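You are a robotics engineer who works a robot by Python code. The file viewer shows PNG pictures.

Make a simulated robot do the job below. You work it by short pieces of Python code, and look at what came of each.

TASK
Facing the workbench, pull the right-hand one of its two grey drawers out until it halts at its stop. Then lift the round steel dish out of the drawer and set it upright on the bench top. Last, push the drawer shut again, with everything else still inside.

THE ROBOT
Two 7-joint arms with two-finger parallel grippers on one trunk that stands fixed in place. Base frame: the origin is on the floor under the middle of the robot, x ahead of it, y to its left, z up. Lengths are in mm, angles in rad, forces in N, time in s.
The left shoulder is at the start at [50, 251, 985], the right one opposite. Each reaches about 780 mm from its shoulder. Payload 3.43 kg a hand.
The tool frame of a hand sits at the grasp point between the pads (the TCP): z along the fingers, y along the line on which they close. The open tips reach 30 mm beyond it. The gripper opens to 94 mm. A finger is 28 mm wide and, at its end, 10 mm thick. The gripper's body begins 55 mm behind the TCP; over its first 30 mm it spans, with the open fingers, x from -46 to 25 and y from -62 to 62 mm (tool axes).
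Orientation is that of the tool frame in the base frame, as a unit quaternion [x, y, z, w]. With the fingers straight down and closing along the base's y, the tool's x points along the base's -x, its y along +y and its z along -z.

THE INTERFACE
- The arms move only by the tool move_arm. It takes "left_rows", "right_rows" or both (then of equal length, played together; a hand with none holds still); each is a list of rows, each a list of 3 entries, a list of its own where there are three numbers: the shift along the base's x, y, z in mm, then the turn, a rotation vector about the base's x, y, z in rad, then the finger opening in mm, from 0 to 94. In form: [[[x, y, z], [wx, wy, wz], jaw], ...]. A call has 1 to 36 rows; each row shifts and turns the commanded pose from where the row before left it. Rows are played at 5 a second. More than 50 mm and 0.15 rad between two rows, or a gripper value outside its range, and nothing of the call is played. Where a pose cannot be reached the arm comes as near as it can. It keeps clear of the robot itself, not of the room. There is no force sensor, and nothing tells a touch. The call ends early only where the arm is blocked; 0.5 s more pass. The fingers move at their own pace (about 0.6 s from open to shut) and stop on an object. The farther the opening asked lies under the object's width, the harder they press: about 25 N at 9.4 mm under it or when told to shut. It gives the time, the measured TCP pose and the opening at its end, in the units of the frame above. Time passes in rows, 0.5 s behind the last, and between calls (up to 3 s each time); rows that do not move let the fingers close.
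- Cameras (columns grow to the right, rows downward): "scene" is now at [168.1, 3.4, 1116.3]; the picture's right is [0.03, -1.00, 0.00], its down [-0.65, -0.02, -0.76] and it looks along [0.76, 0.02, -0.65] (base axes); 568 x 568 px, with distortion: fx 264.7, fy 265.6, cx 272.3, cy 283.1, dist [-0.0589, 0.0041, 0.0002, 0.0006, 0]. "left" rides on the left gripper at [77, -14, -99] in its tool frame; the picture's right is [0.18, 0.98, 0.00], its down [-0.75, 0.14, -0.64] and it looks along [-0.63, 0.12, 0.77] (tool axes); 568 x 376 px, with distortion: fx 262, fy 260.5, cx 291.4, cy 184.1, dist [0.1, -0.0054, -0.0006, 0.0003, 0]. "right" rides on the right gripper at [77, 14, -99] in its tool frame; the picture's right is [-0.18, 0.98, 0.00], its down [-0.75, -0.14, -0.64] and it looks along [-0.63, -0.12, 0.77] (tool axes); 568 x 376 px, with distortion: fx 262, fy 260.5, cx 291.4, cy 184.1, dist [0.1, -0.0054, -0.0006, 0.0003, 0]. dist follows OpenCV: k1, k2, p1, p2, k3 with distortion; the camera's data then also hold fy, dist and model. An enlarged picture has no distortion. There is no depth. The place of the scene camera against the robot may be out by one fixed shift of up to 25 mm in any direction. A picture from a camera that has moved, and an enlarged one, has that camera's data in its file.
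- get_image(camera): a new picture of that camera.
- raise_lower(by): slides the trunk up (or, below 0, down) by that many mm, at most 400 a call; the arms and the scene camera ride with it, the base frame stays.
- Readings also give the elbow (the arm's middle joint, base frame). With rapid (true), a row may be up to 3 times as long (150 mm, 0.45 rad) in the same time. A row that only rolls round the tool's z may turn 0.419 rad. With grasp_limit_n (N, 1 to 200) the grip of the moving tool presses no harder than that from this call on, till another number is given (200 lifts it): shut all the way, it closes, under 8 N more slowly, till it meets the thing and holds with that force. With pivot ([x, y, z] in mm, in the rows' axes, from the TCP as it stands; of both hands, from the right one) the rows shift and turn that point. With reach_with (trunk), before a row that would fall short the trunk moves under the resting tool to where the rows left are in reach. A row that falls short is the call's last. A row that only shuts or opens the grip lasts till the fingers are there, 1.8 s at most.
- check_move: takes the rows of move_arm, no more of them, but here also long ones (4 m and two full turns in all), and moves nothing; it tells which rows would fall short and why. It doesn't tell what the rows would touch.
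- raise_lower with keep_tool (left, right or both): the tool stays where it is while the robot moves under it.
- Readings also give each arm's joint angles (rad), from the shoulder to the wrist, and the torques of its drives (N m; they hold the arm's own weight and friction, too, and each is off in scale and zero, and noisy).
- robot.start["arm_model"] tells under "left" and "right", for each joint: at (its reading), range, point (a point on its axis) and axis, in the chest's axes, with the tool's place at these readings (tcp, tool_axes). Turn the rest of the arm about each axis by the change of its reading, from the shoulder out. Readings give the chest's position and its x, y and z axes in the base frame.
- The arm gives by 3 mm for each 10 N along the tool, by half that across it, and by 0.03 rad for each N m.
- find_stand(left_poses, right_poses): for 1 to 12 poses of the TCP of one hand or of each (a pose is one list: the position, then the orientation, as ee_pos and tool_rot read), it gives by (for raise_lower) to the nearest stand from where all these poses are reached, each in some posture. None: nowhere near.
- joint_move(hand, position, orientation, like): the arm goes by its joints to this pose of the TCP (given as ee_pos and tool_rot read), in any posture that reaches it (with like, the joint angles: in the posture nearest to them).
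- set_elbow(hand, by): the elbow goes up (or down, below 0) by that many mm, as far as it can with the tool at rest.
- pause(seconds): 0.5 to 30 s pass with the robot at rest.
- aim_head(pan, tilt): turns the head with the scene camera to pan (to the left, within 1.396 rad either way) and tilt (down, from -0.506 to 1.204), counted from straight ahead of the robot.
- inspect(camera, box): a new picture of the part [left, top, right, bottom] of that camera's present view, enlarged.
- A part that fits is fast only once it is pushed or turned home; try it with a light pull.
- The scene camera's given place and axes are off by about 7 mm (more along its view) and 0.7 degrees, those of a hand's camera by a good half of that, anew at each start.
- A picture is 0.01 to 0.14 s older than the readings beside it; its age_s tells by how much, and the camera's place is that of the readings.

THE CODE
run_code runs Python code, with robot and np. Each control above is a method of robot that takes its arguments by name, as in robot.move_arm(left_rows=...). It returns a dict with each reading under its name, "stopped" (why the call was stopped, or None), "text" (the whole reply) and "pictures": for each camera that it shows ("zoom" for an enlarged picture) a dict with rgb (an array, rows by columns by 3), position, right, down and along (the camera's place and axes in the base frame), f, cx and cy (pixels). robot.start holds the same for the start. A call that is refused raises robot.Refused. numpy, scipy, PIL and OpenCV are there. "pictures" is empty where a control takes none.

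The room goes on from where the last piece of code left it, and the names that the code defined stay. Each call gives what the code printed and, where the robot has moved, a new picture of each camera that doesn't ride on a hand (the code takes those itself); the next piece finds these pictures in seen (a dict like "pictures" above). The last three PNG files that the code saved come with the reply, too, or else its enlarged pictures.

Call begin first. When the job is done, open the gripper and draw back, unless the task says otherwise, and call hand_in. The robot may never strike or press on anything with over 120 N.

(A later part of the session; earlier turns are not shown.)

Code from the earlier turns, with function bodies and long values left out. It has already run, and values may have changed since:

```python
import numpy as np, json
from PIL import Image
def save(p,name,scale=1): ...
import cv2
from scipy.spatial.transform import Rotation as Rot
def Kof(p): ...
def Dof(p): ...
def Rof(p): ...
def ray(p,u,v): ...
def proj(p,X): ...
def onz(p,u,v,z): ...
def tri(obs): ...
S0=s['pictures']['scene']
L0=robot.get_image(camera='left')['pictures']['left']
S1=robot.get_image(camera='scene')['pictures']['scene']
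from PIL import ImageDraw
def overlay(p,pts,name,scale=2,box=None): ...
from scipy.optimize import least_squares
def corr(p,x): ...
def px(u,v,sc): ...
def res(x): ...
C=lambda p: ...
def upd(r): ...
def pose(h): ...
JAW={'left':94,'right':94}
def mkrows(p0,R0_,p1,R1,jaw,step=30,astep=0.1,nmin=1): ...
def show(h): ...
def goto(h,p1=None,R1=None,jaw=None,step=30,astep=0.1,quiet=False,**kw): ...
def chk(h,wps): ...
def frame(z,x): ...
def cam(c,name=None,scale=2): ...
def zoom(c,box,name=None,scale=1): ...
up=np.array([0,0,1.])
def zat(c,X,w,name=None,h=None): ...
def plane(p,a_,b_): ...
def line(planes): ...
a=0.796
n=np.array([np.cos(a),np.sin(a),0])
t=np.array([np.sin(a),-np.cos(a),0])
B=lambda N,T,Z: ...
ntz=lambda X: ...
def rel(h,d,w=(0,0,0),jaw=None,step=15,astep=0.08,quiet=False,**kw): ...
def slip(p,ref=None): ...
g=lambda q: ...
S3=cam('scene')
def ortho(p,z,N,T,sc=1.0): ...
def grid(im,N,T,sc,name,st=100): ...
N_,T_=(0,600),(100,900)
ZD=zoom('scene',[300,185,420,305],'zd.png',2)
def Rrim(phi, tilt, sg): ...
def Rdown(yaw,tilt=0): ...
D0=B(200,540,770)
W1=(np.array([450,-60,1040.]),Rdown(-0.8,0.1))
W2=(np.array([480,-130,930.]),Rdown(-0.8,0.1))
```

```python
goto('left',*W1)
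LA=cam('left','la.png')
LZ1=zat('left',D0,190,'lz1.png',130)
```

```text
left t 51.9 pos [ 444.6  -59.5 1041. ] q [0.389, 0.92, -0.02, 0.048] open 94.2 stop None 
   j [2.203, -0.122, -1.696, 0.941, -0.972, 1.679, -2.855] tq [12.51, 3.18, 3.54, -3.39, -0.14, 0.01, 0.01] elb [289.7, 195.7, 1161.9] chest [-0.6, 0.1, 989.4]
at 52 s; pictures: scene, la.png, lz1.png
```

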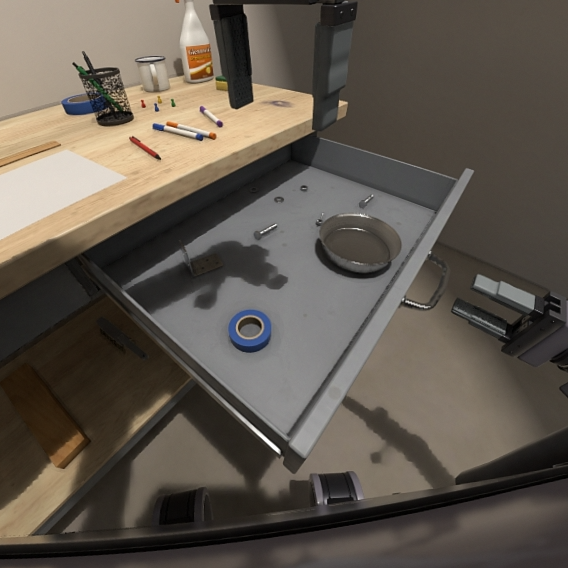

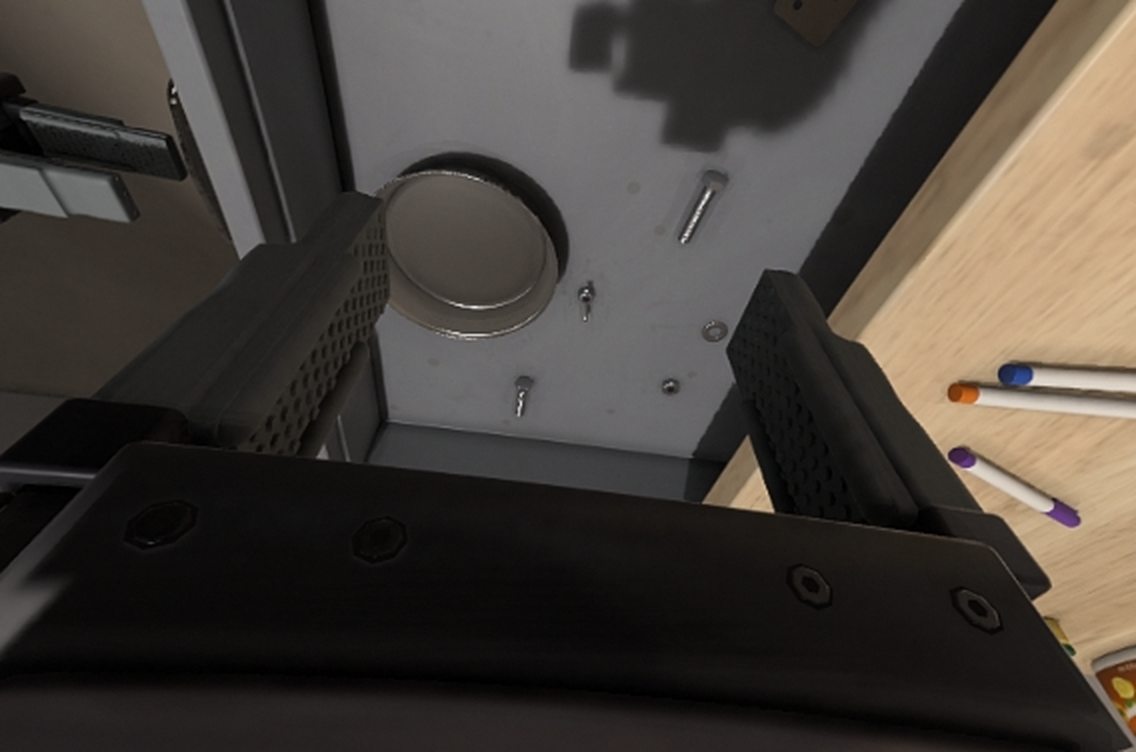

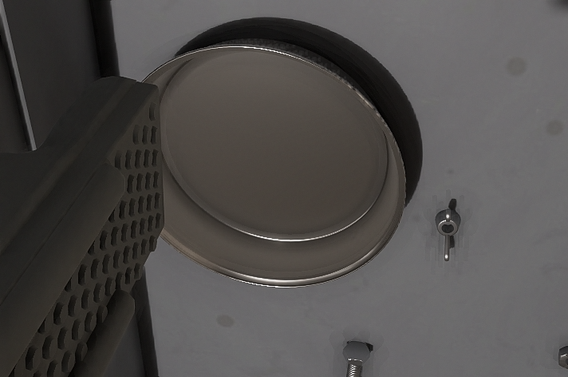

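```python
W3=(np.array([520,-90,1000.]),Rdown(-0.85,0.3))
W4=(np.array([400,-130,960.]),Rdown(-0.3,0.35))
chk('left',[W3,W4])
```

```text
left hand would fall short: row 1 (row 1: joint 7 at its end (1 is at the shoulder); short by 4.0 mm and 0.017 rad; another posture of the arm reaches the last pose; with reach_with the robot looks for a place from which the rows are in reach)
at 52 s; pictures: scene
```

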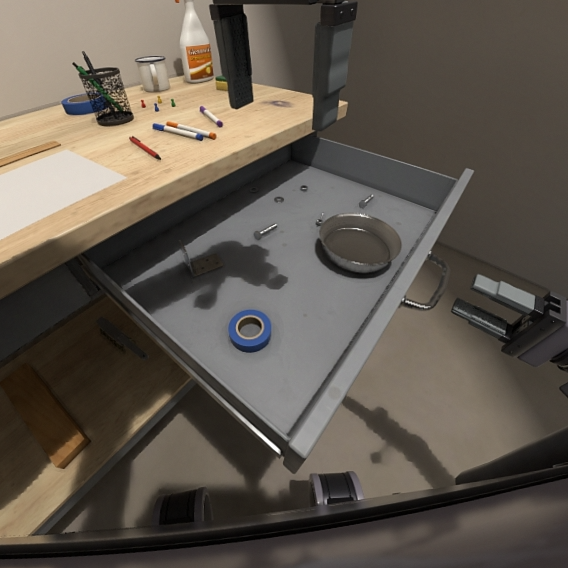

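```python
def view(X,R,dist,h='left'):
    sy=-1 if h=='left' else 1
    c=np.array([77,14*sy,-99.]);d=np.array([-0.47,-0.09*sy,0.88]);d/=np.linalg.norm(d)
    return (X-R.apply(c+d*dist),R)
V1=view(D0,Rdown(-0.75,0.0),300);V2=view(D0,Rdown(0.0,0.0),330);V3=view(D0,Rdown(-0.5,0.3),300)
for V in(V1,V2,V3): print(V[0],ntz(V[0]));chk('left',[V])
```

```text
[ 470.295 -200.872  934.552] [185.469 476.58  934.552]
left hand would fall short: row 1 (row 1: the arm would meet the robot's body; short by 140.0 mm and 0.087 rad; no clear posture reaches the last pose from here; with reach_with the robot looks for a place from which the rows are in reach)
[ 447.941 -250.505  960.908] [134.365 495.329 960.908]
left hand would fall short: row 1 (row 1: the arm would meet the robot's body; short by 176.0 mm and 0.681 rad; no clear posture reaches the last pose from here; with reach_with the robot looks for a place from which the rows are in reach)
[ 423.436 -193.707  908.36 ] [157.808 438.083 908.36 ]
left hand would fall short: row 1 (row 1: the arm would meet the robot's body; short by 59.0 mm and 0.105 rad; no clear posture reaches the last pose from here; it does with the tool turned by [-0.227, 0.122, -0.07] rad about the base axes; with reach_with the robot looks for a place from which the rows are in reach)
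at 52 s; pictures: scene
```

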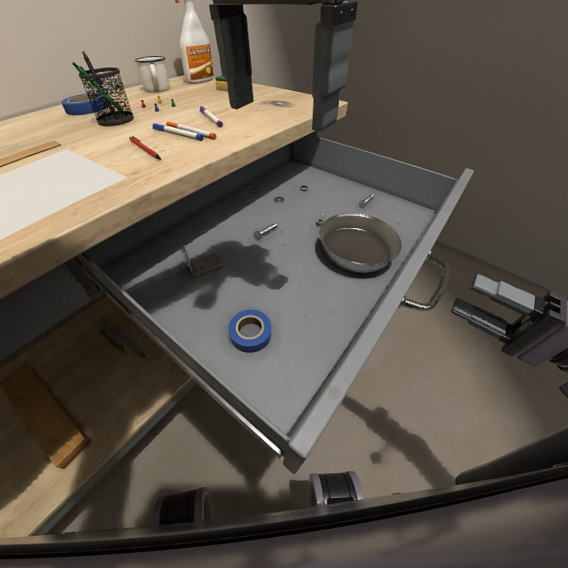

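```python
W3=(np.array([540,-80,990.]),Rdown(-0.7,0.0)*Rot.from_rotvec([0,0,0]))
W3=(W3[0],Rot.from_rotvec([-0.45,0,0])*Rdown(-0.55,0.0))
W4=(np.array([390,-130,950.]),Rot.from_rotvec([-0.15,0,0])*Rdown(-0.45,0.2))
r=chk('left',[W3,W4])
if 'every row' in r['text']:
    goto('left',*W3);LZ2=zat('left',D0,210,'lz2.png',140);LB=cam('left')
    goto('left',*W4);LZ3=zat('left',D0,210,'lz3.png',140);LC=cam('left','lc.png')
```

```text
every row is in reach
left t 53.7 pos [544.8 -79.7 987.9] q [0.265, 0.938, -0.214, 0.059] open 94.2 stop None 
   j [1.92, -0.236, -1.646, 0.429, -0.941, 1.525, -2.974] tq [15.66, 2.43, 2.45, -1.25, 0.22, -0.32, 0.06] elb [318.3, 162.8, 1082.5] chest [-0.6, 0.1, 989.4]
left t 55.4 pos [ 389.4 -130.6  950.7] q [0.214, 0.966, -0.094, 0.114] open 94.2 stop None 
   j [2.192, -0.126, -1.778, 1.377, -1.051, 1.183, -2.147] tq [11.2, 4.62, 4.73, -3.51, -0.21, -0.28, 0.07] elb [289.2, 194.1, 1154.5] chest [1.7, 0.8, 987.9]
at 55 s; pictures: scene, lz2.png, lz3.png, lc.png
```

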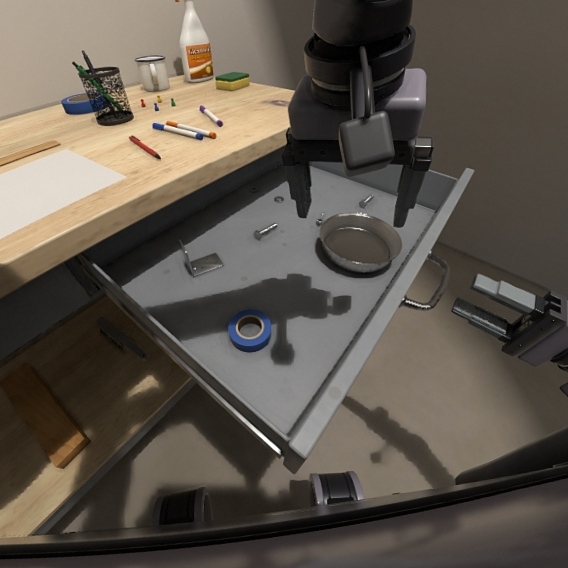

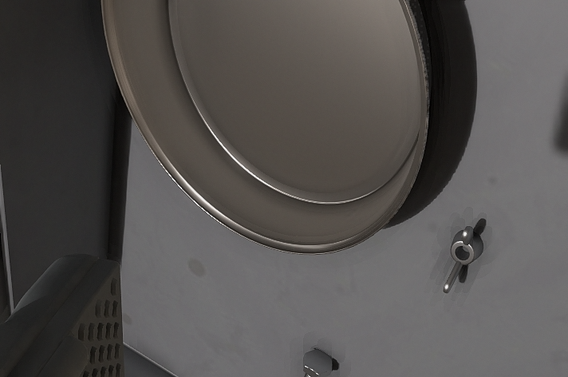

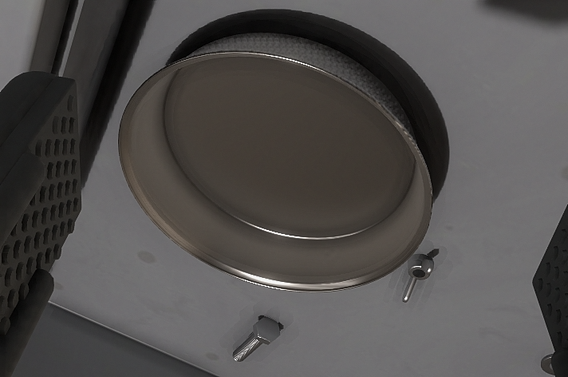

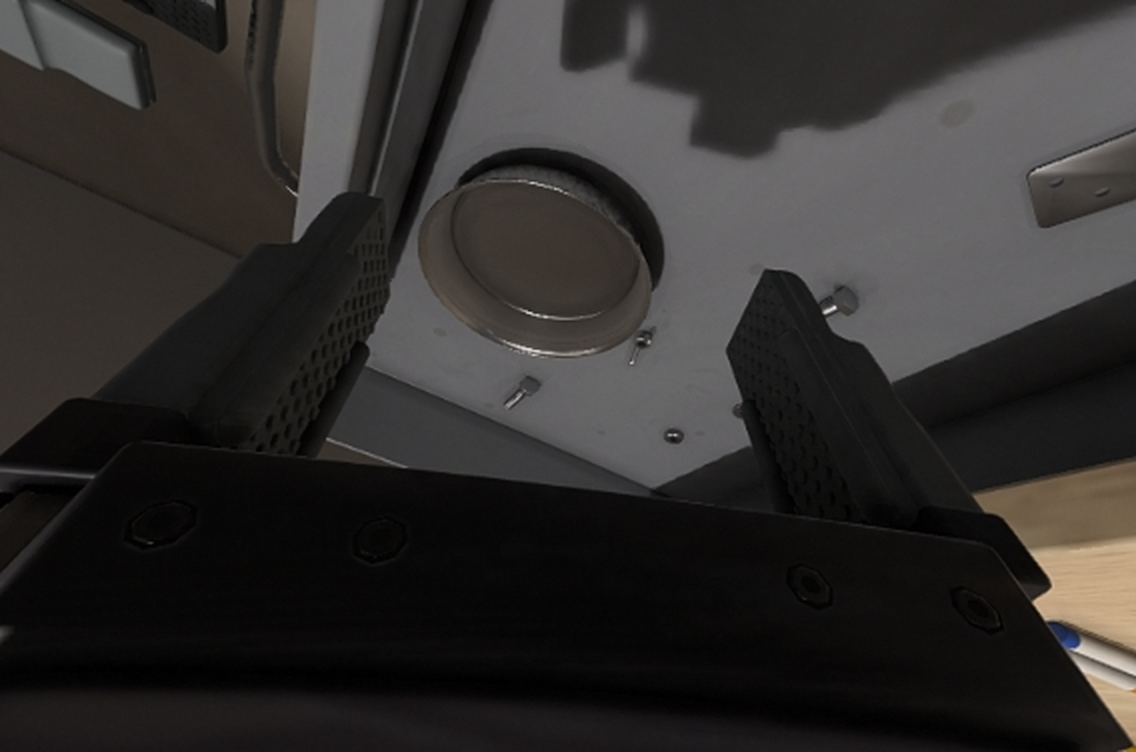

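```python
rim={'1':(LZ1,[(150,73),(190,51),(240,44),(300,56),(350,85),(390,131),(406,190),(390,240),(345,277),(290,287),(230,276),(180,249)]),
'2':(LZ2,[(102,10),(116,80),(150,146),(200,206),(260,244),(315,253),(370,236),(410,188),(428,110)]),
'3':(LZ3,[(119,140),(132,97),(170,65),(235,51),(300,63),(360,94),(410,141),(432,200),(418,250),(370,284),(320,291),(250,281),(190,250),(140,202)])}
def fitc(obs,x0):
    def res(x): return np.array([np.linalg.norm(onz(p,u,v,x[2])[:2]-x[:2])-x[3] for p,uv in obs for u,v in uv])
    o=least_squares(res,x0);print(o.x,ntz(o.x[:3]),'rms',np.sqrt(np.mean(o.fun**2)));return o.x
RIM=fitc(rim.values(),[525,-235,785,75])
flo=[(LZ1,[(180,184),(220,221),(285,241),(340,229),(380,196)]),(LZ2,[(169,20),(190,95),(240,166),(320,203),(380,187),(412,150)]),(LZ3,[(163,130),(200,191),(260,228),(320,238),(380,222)])]
FLO=fitc(flo,[525,-235,755,60])
print(tri([(LZ1,225,321),(LZ2,196,268),(LZ3,147,257)]))
print(tri([(LZ1,447,228),(LZ2,462,251),(LZ3,419,271)]))
print(tri([(LA,*px(669,386,2)),(LC,*px(673,436,2))]))
def circ(c,k=48): 
    th=np.linspace(0,2*np.pi,k,endpoint=False);return np.c_[c[0]+c[3]*np.cos(th),c[1]+c[3]*np.sin(th),np.full(k,c[2])]
overlay(LZ3,np.vstack([circ(RIM),circ(FLO)]),'o3.png');overlay(LZ1,np.vstack([circ(RIM),circ(FLO)]),'o1.png');overlay(ZD,np.vstack([circ(RIM),circ(FLO)]),'od.png')
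```

```text
[ 510.353 -227.154  789.663   75.5  ] [194.712 523.59  789.663] rms 0.9966234378916141
[ 510.947 -227.621  759.372   64.116] [194.794 524.341 759.372] rms 0.9024112902281666
(array([ 597.517, -363.189,  746.548]), [0.2, 0.5, 0.4])
(array([ 612.812, -180.402,  754.195]), [0.6, 1.1, 0.5])
(array([ 758.954, -175.754,  753.783]), [0.6, 0.6])
at 55 s; pictures: o3.png, o1.png, od.png
```

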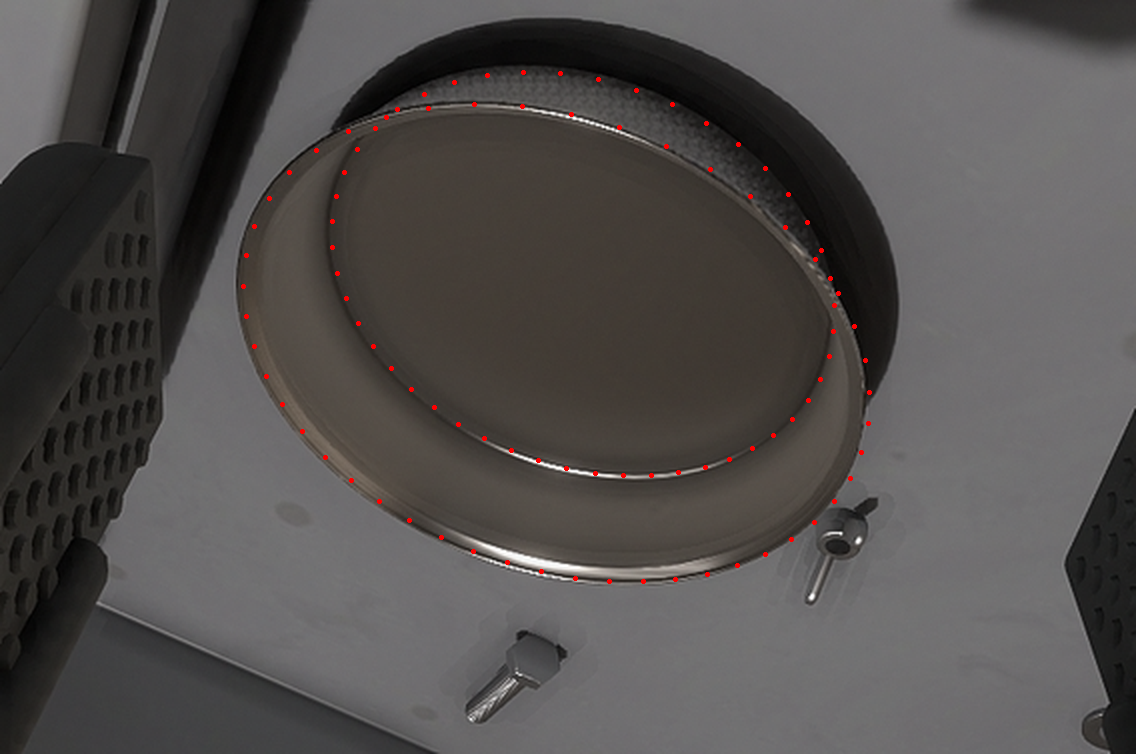

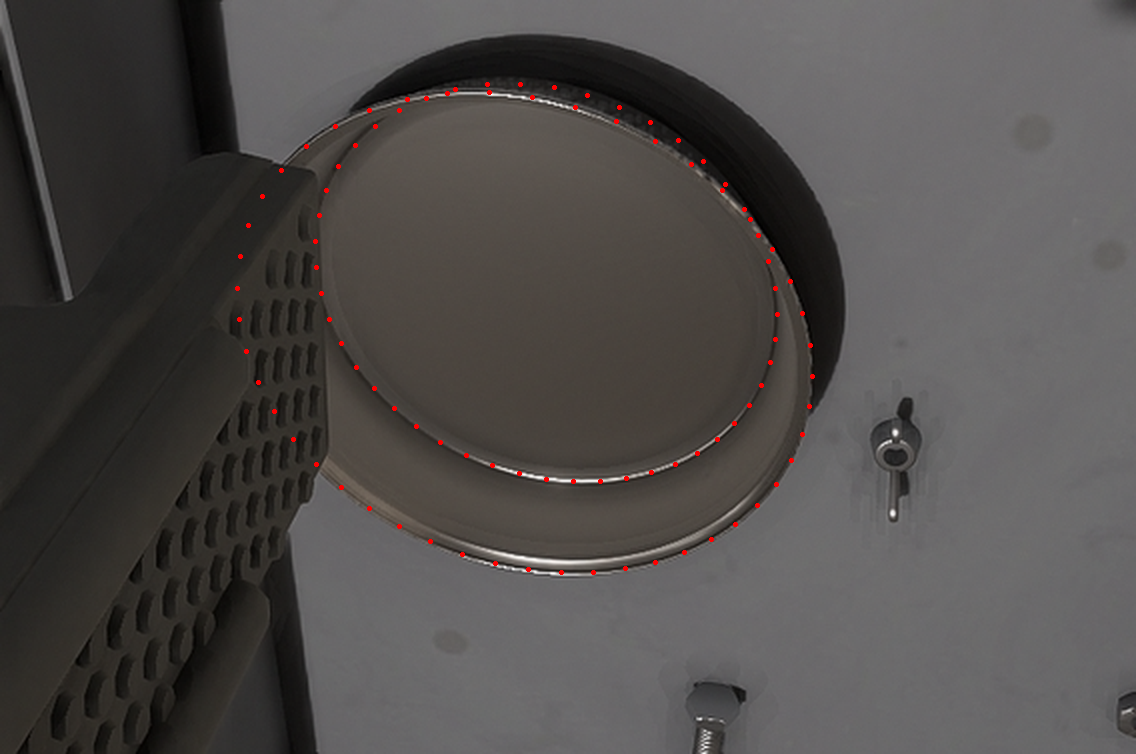

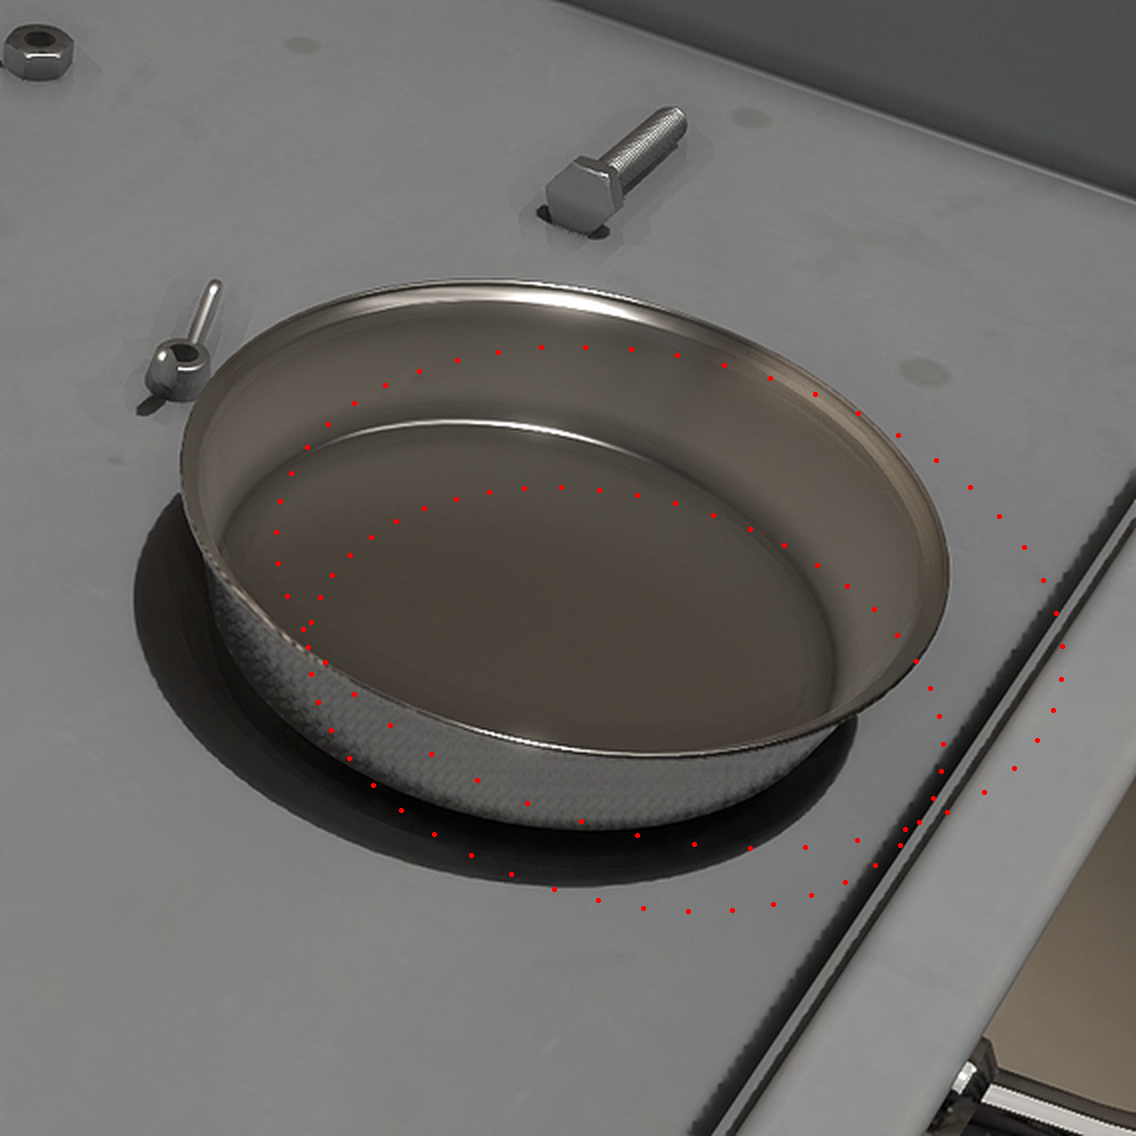

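```python
DC=np.array([511,-227.8,747.])
def grasp(c,phi,tilt,beta,sg,zt=39,rad=73):
    u=np.array([np.cos(phi),np.sin(phi),0])
    R=Rrim(phi,tilt,sg)*Rot.from_rotvec([0,beta,0])
    return c-u*rad+up*zt,R
import time
t0=time.time()
for phi in(-0.8,-1.1,-1.4):
  for beta in(0,-0.2,0.2):
    P,R=grasp(DC,phi,0.27,beta,-1)
    w=P-R.apply([0,0,190])
    f=robot.find_stand(left_poses=[[P.tolist(),R.as_quat().tolist()]])
    print(phi,beta,'wrist',w,f['text'][:200])
print(time.time()-t0)
```

```text
Traceback (most recent call last):
  File "code26", line 13, in <module>
    f=robot.find_stand(left_poses=[[P.tolist(),R.as_quat().tolist()]])
Refused: a pose must be a list of 7 entries
at 55 s; pictures: none, as the robot has not moved
```

```python
P7=lambda P,R:[float(x) for x in list(P)+list(R.as_quat())]
t0=time.time()
for phi in(-0.8,-1.1,-1.4):
  for beta in(0,-0.2,0.2):
    P,R=grasp(DC,phi,0.27,beta,-1)
    w=P-R.apply([0,0,190])
    f=robot.find_stand(left_poses=[P7(P,R)])
    print(phi,beta,'wrist',w,f['text'][:200])
print(time.time()-t0)
```

```text
-0.8 0 wrist [ 424.832 -139.078  969.116] by: None
-0.8 -0.2 wrist [ 398.458 -166.102  965.466] by: None
-0.8 0.2 wrist [ 452.614 -113.504  965.466] by: 0.0
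-1.1 0 wrist [ 454.9   -117.576  969.116] by: None
-1.1 -0.2 wrist [ 421.717 -135.599  965.466] by: None
-1.1 0.2 wrist [ 488.998 -101.355  965.466] by: None
-1.4 0 wrist [ 489.979 -105.921  969.116] by: None
-1.4 -0.2 wrist [ 452.952 -113.332  965.466] by: None
-1.4 0.2 wrist [ 527.348 -100.5    965.466] by: None
0.7554752826690674
at 55 s; pictures: scene
```

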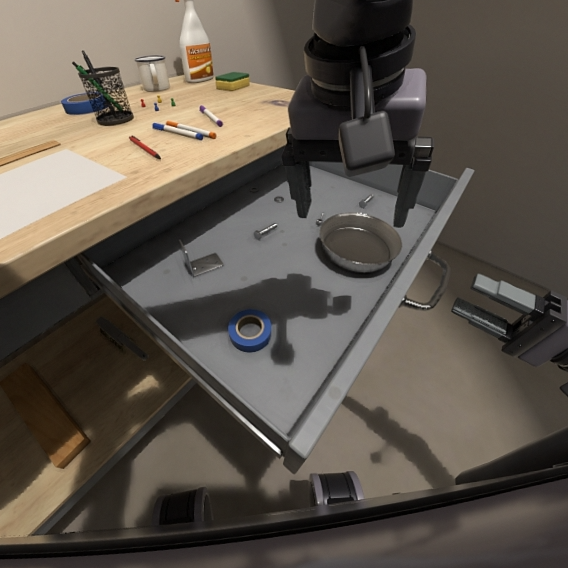

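```python
for tilt in (0.3,0.36,0.42):
 for phi in(-0.7,-0.85,-1.0,-1.15):
  out=[]
  for beta in(0,0.1,0.2):
    P,R=grasp(DC,phi,tilt,beta,-1)
    z=R.apply([0,0,1])
    f=robot.find_stand(left_poses=[P7(P,R),P7(P-z*50,R),P7(P-z*50+up*100,R)])
    out.append((beta,f['text'][4:20]))
  print(tilt,phi,out)
```

```text
0.3 -0.7 [(0, 'None'), (0.1, '0.0'), (0.2, '0.0')]
0.3 -0.85 [(0, 'None'), (0.1, '0.0'), (0.2, '0.0')]
0.3 -1.0 [(0, 'None'), (0.1, '0.0'), (0.2, '0.0')]
0.3 -1.15 [(0, 'None'), (0.1, '0.0'), (0.2, 'None')]
0.36 -0.7 [(0, 'None'), (0.1, '0.0'), (0.2, '0.0')]
0.36 -0.85 [(0, 'None'), (0.1, '0.0'), (0.2, '0.0')]
0.36 -1.0 [(0, '0.0'), (0.1, '0.0'), (0.2, '0.0')]
0.36 -1.15 [(0, '0.0'), (0.1, '0.0'), (0.2, '0.0')]
0.42 -0.7 [(0, 'None'), (0.1, '0.0'), (0.2, '0.0')]
0.42 -0.85 [(0, '0.0'), (0.1, '0.0'), (0.2, '0.0')]
0.42 -1.0 [(0, '0.0'), (0.1, '0.0'), (0.2, '0.0')]
0.42 -1.15 [(0, '0.0'), (0.1, '0.0'), (0.2, '0.0')]
at 55 s; pictures: scene
```

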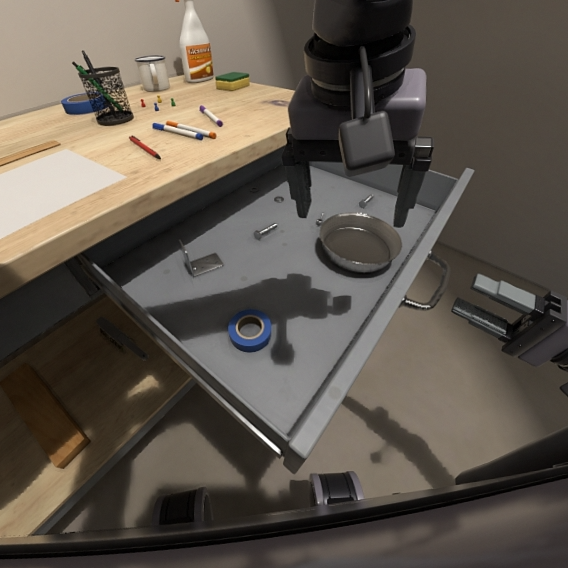

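```python
W5=(B(400,200,1080),Rdown(0.3,0.3))
W6=(B(520,0,1080),Rdown(a,0.45))
r=chk('left',[W5,W6])
upd(robot.aim_head(pan=0.8,tilt=0.2))
S4=cam('scene','s4.png')
goto('left',*W5)
LD=cam('left','ld.png')
```

```text
every row is in reach
left t 59.7 pos [ 422.   145.2 1080.6] q [-0.15, 0.977, 0.024, 0.148] open 94.2 stop None 
   j [2.555, 0.45, -1.95, 1.597, -1.002, 1.611, -1.84] tq [10.29, -0.56, 3.87, -4.54, -0.26, 0.03, -0.02] elb [212.0, 364.3, 1214.1] chest [1.8, 0.8, 987.8]
at 60 s; pictures: scene, s4.png, ld.png
```

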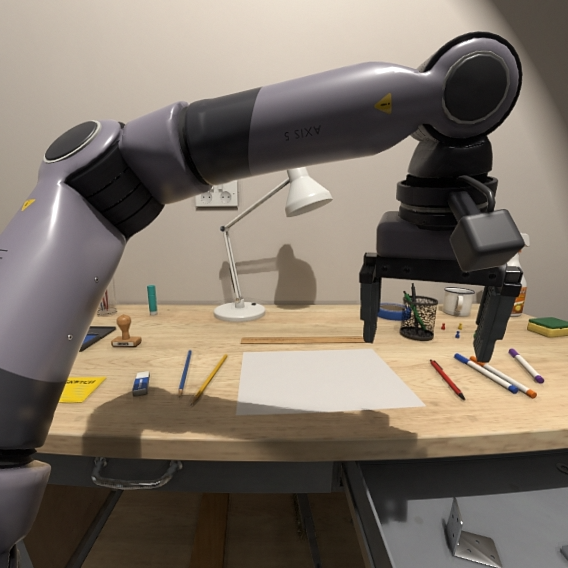

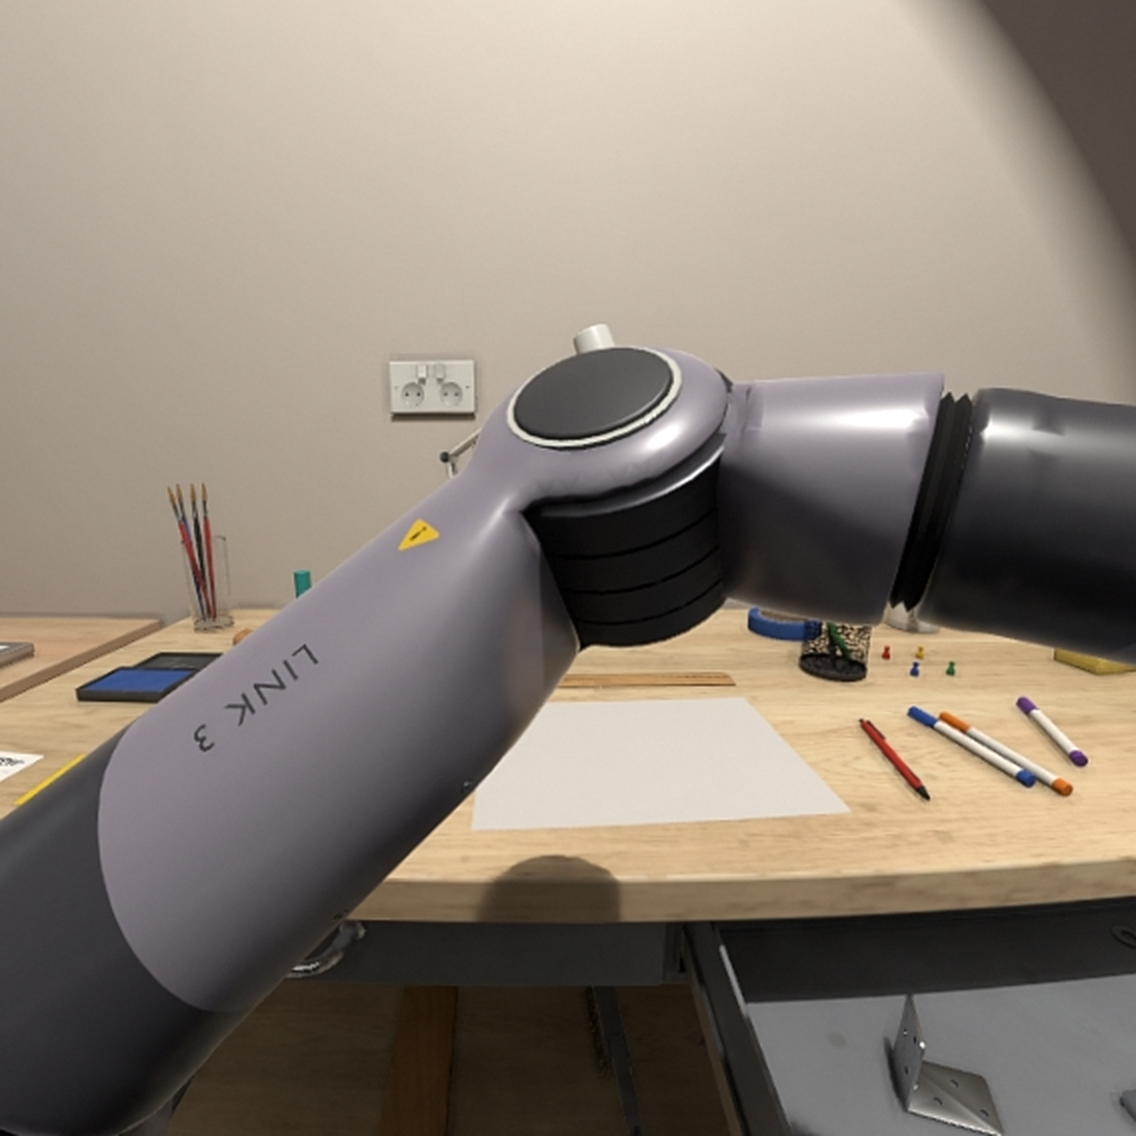

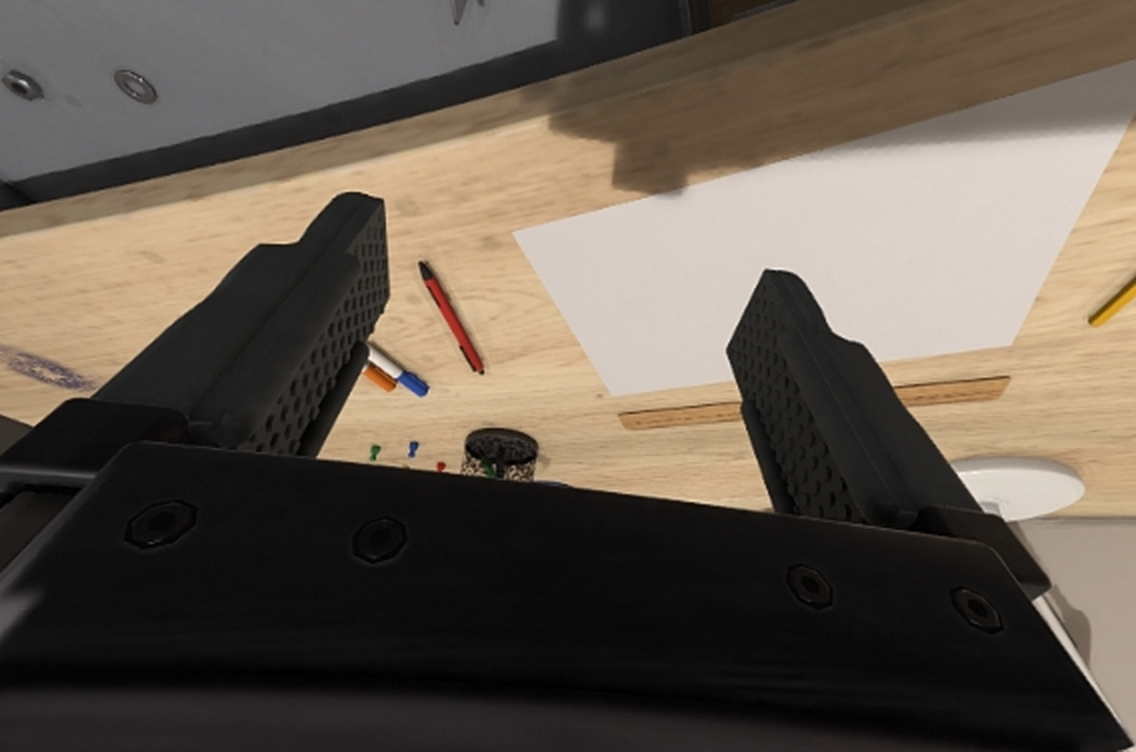

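```python
S5=cam('scene')
W6=(B(520,-120,1080),Rdown(a,0.55))
W7=(B(620,-150,1060),Rdown(a,0.25))
r=chk('left',[W6,W7])
goto('left',*W6);LE=cam('left','le.png')
S6=cam('scene','s6.png')
goto('left',*W7);LF=cam('left','lf.png')
```

```text
left hand would fall short: row 1, 2 (row 1: joint 1, 6 at its end (1 is at the shoulder); short by 73.0 mm and 0.105 rad; another posture of the arm reaches the last pose; with reach_with the robot looks for a place from which the rows are in reach)
left t 62.1 pos [ 311.2  388.9 1080.3] q [-0.327, 0.913, 0.086, 0.228] open 94.2 stop None 
   j [2.95, 1.215, -2.087, 2.075, -1.318, 2.012, -1.765] tq [4.52, -7.74, 3.83, -3.41, -0.38, -0.09, 0.04] elb [81.1, 525.4, 1106.8] chest [-0.5, -0.8, 990.4]
left t 62.8 pos [ 311.8  393.7 1079.5] q [-0.327, 0.913, 0.086, 0.228] open 94.2 stop None 
   j [2.944, 1.225, -2.087, 2.072, -1.332, 2.016, -1.778] tq [4.39, -7.85, 3.81, -2.82, -0.37, -0.14, 0.06] elb [81.8, 523.5, 1102.7] chest [-0.5, -0.9, 990.4]
at 63 s; pictures: scene, le.png, s6.png, lf.png
```

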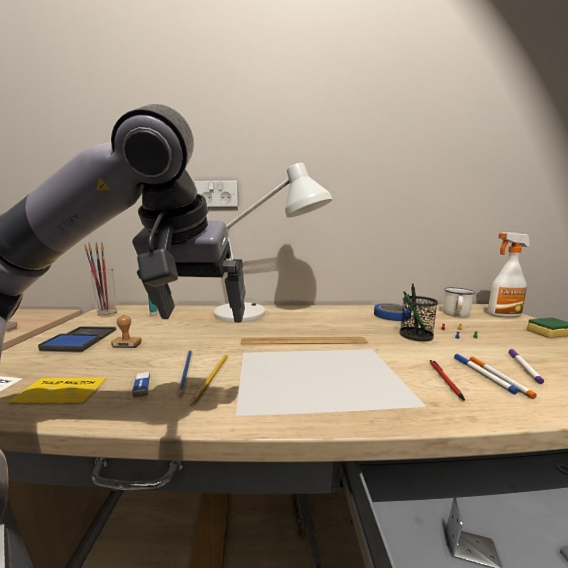

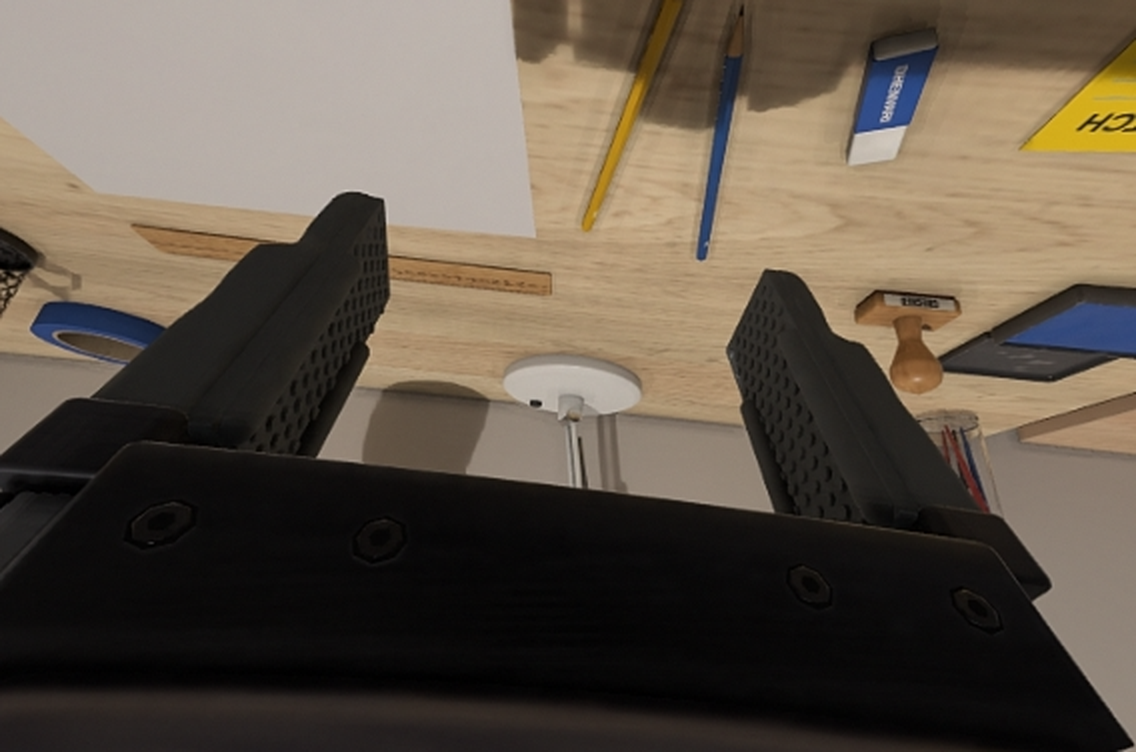

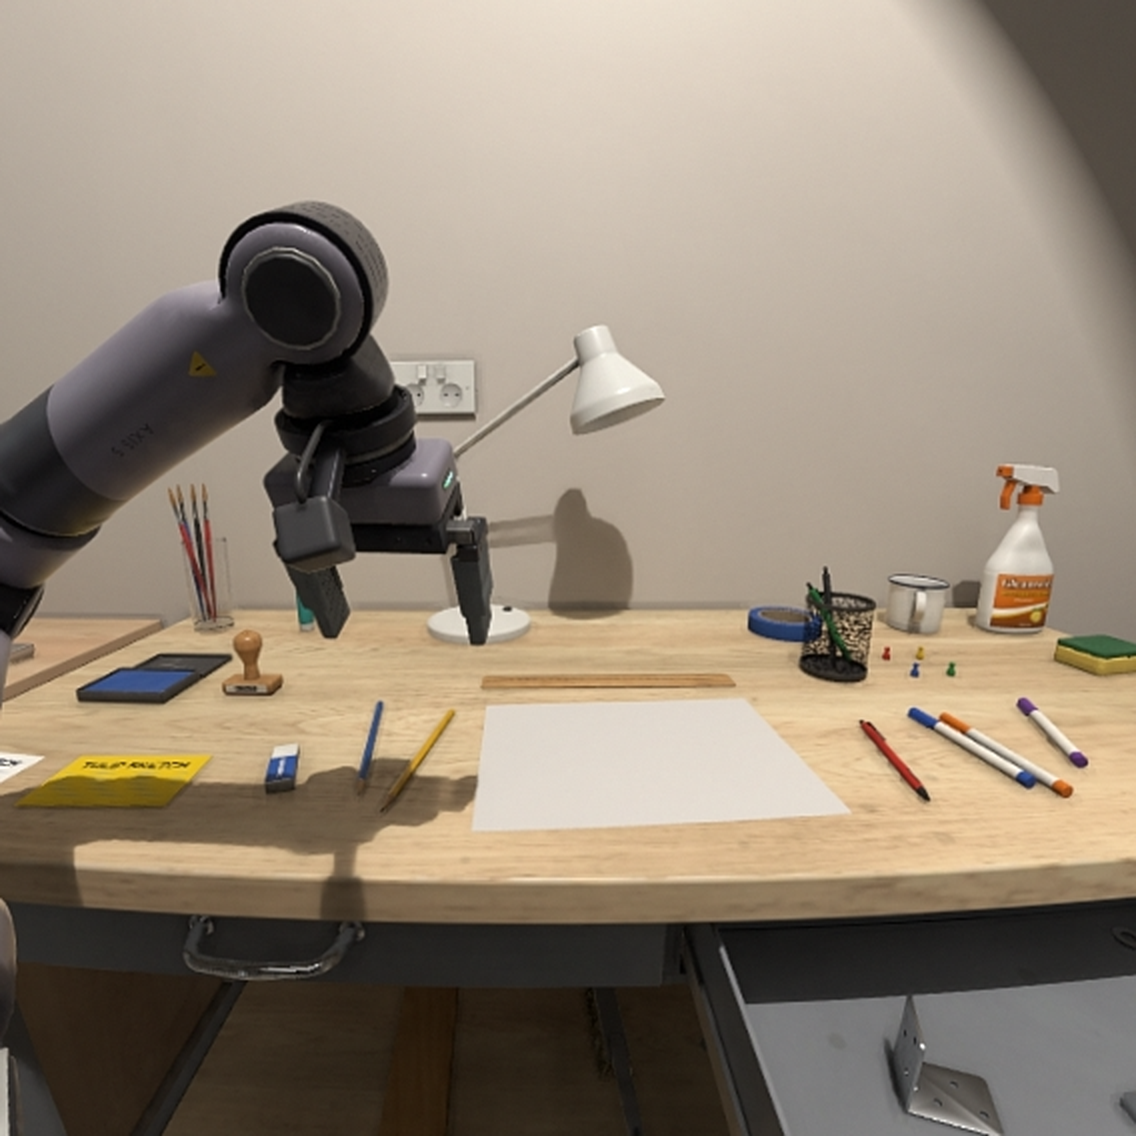

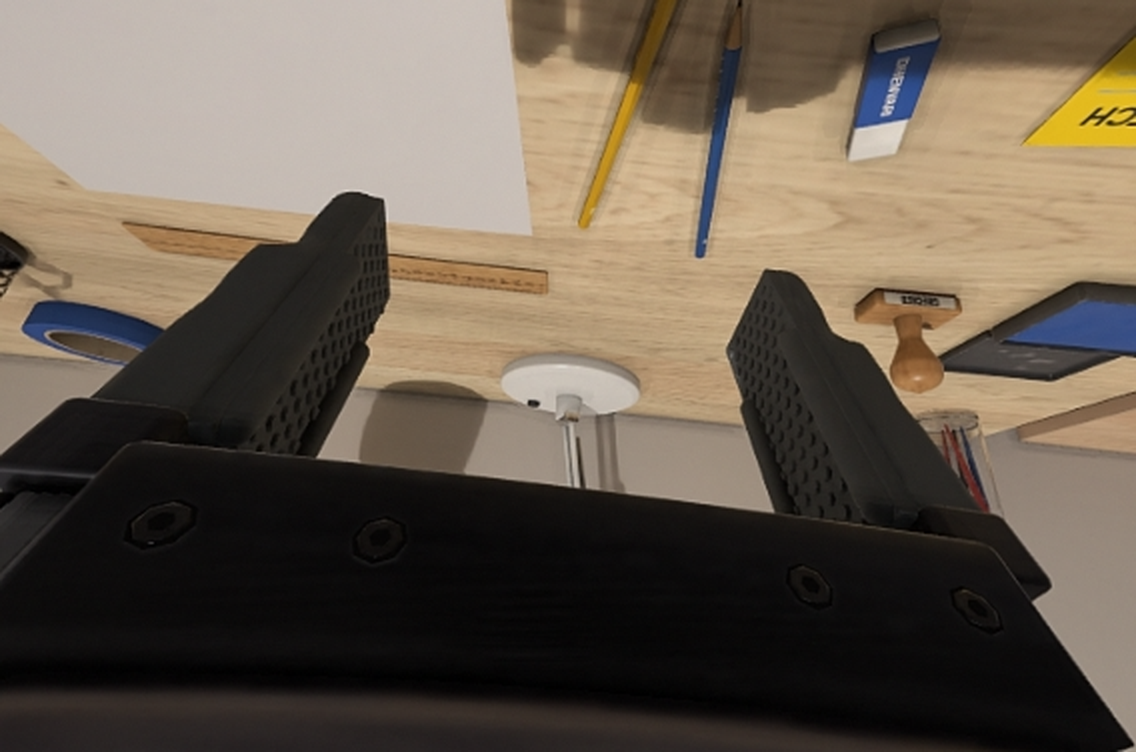

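```python
for nm,ob in dict(paperTL=[(LE,*px(535,237,2)),(LD,*px(1012,345,2)),(L0,*px(1069,265,2))],paperTR=[(LE,*px(99,193,2)),(LD,*px(612,396,2)),(L0,*px(676,438,2))],paperBR=[(LD,*px(513,232,2)),(L0,*px(529,284,2))],
   ruler=[(LE,*px(551,273,2)),(LD,*px(1010,377,2)),(L0,*px(1100,303,2))]).items():
    X,e=tri(ob);print(nm,ntz(X),e)
N_,T_=(500,1150),(-500,500)
grid(ortho(LE,900,N_,T_,1.2),N_,T_,1.2,'o1.png',50)
for u,v in[(618,412),(572,430),(664,398),(592,328)]:
    o,d=ray(S6,*px(u,v,2))
    print([ntz(o+d*(N-o@n)/(d@n)).round() for N in(800,900,1000)])
```

```text
paperTL [698.775 -14.024 905.425] [3.1, 0.7, 2.5]
paperTR [712.131 283.426 901.793] [2.3, 1.3, 1.4]
paperBR [504.399 292.09  899.467] [0.4, 0.4]
ruler [744.928 -25.548 905.382] [3.5, 1.0, 2.8]
[array([ 800.,  123., 1236.]), array([ 900.,  135., 1245.]), array([1000.,  148., 1254.])]
[array([ 800.,   69., 1216.]), array([ 900.,   74., 1221.]), array([1000.,   78., 1227.])]
[array([ 800.,  175., 1252.]), array([ 900.,  197., 1263.]), array([1000.,  218., 1275.])]
[array([ 800.,   91., 1329.]), array([ 900.,   99., 1352.]), array([1000.,  107., 1375.])]
at 63 s; pictures: o1.png
```

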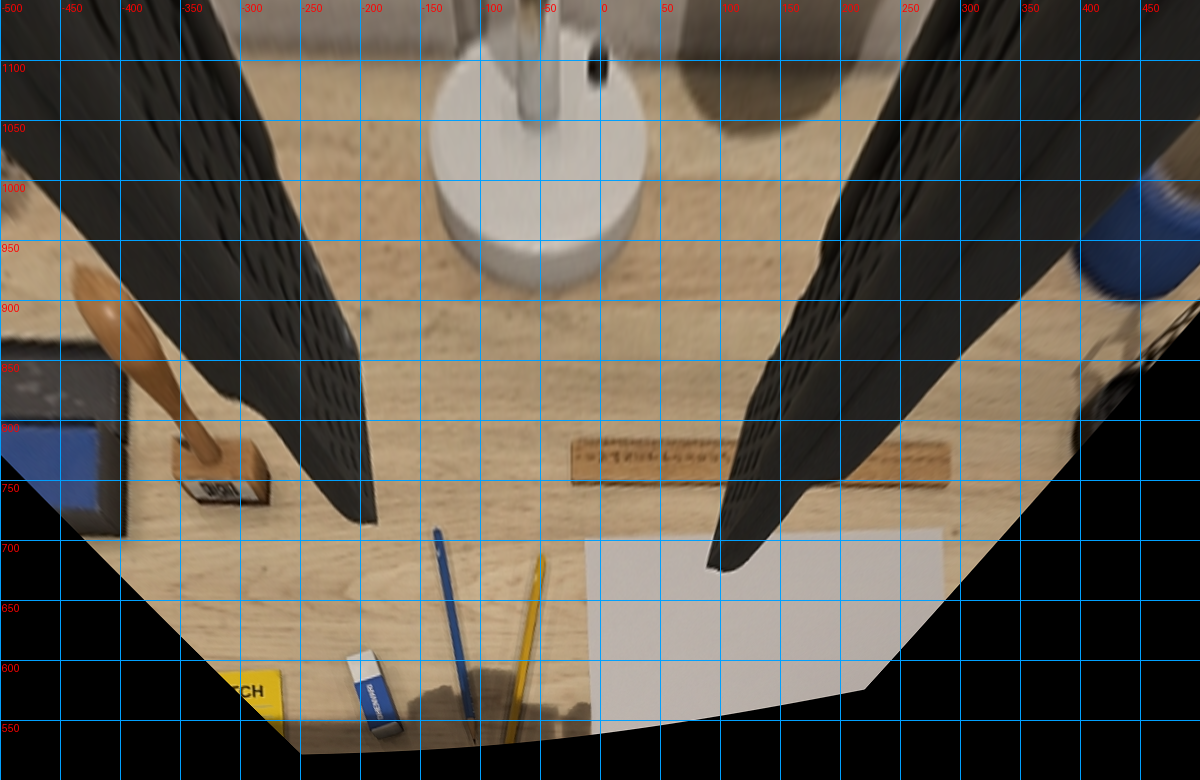

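```python
def safe(h,wps,**kw):
    r=chk(h,wps)
    if 'every row' not in r['text']: return False
    for w in wps:
        rr=goto(h,*w,quiet=True,**kw)
        if rr['stopped']: print('STOPPED',rr['stopped']);break
    show(h);return True
PHI,TILT,BETA=-1.0,0.33,0.12
PG,RG=grasp(DC,PHI,TILT,BETA,-1);zg=RG.apply([0,0,1])
print(PG,ntz(PG),'cam',ntz(PG+RG.apply([77,-14,-99])))
PC=B(828,-168,901)
def carry(k,dz):  # k 0..1 round the shoulder
    sh=np.array([50,251,0.])
    a0=np.arctan2(*(DC-sh)[1::-1]);a1=np.arctan2(*(PC-sh)[1::-1])
    r0=np.linalg.norm((DC-sh)[:2]);r1=np.linalg.norm((PC-sh)[:2])
    aa=a0+(a1-a0)*k;rr=r0+(r1-r0)*k
    c=sh+rr*np.array([np.cos(aa),np.sin(aa),0])+up*dz
    return grasp(c,PHI+(a1-PHI)*k,TILT,BETA,-1)
wps=[W5,(PG-zg*60+up*130,RG),(PG-zg*60,RG),(PG,RG),(PG+up*40,RG)]
chk('left',wps)
chk('left',wps+[carry(k,830) for k in np.linspace(0,1,7)]+[carry(1,740)])
```

```text
[ 471.558 -166.373  786.   ] [211.004 453.347 786.   ] cam [152.862 417.876 892.242]
every row is in reach
every row is in reach
at 63 s; pictures: scene
```

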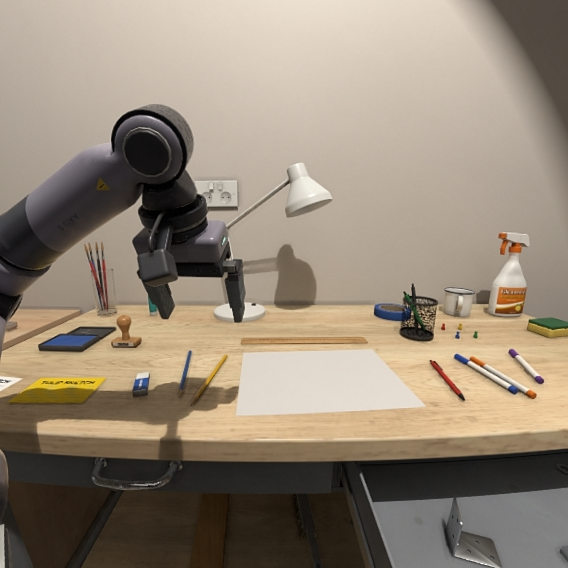

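```python
upd(robot.aim_head(pan=-0.3,tilt=0.75))
JAW['left']=30
safe('left',[W5,(PG-zg*60+up*130,RG),(PG-zg*60,RG)],step=25)
print(pose('left')[0]-(PG-zg*60),(pose('left')[1]*RG.inv()).as_rotvec())
LG=cam('left','lg.png')
overlay(LG,np.vstack([circ(RIM),circ(FLO)]),'lg.png')
ZS=zat('scene',DC+up*60,170,'zs.png')
```

```text
every row is in reach
left t 71.7 pos [ 464.7 -144.9  844.1] q [-0.266, 0.948, -0.174, -0.008] open 29.9 stop None 
   j [1.887, -0.201, -1.929, 1.084, -1.023, 1.021, -1.442] tq [14.6, 1.95, 4.71, -2.45, 0.07, -0.31, 0.05] elb [327.4, 173.5, 1068.4] chest [0.2, -0.4, 988.3]
[-2.473  1.349  1.746] [ 0.001 -0.006 -0.003]
at 72 s; pictures: scene, lg.png, zs.png
```

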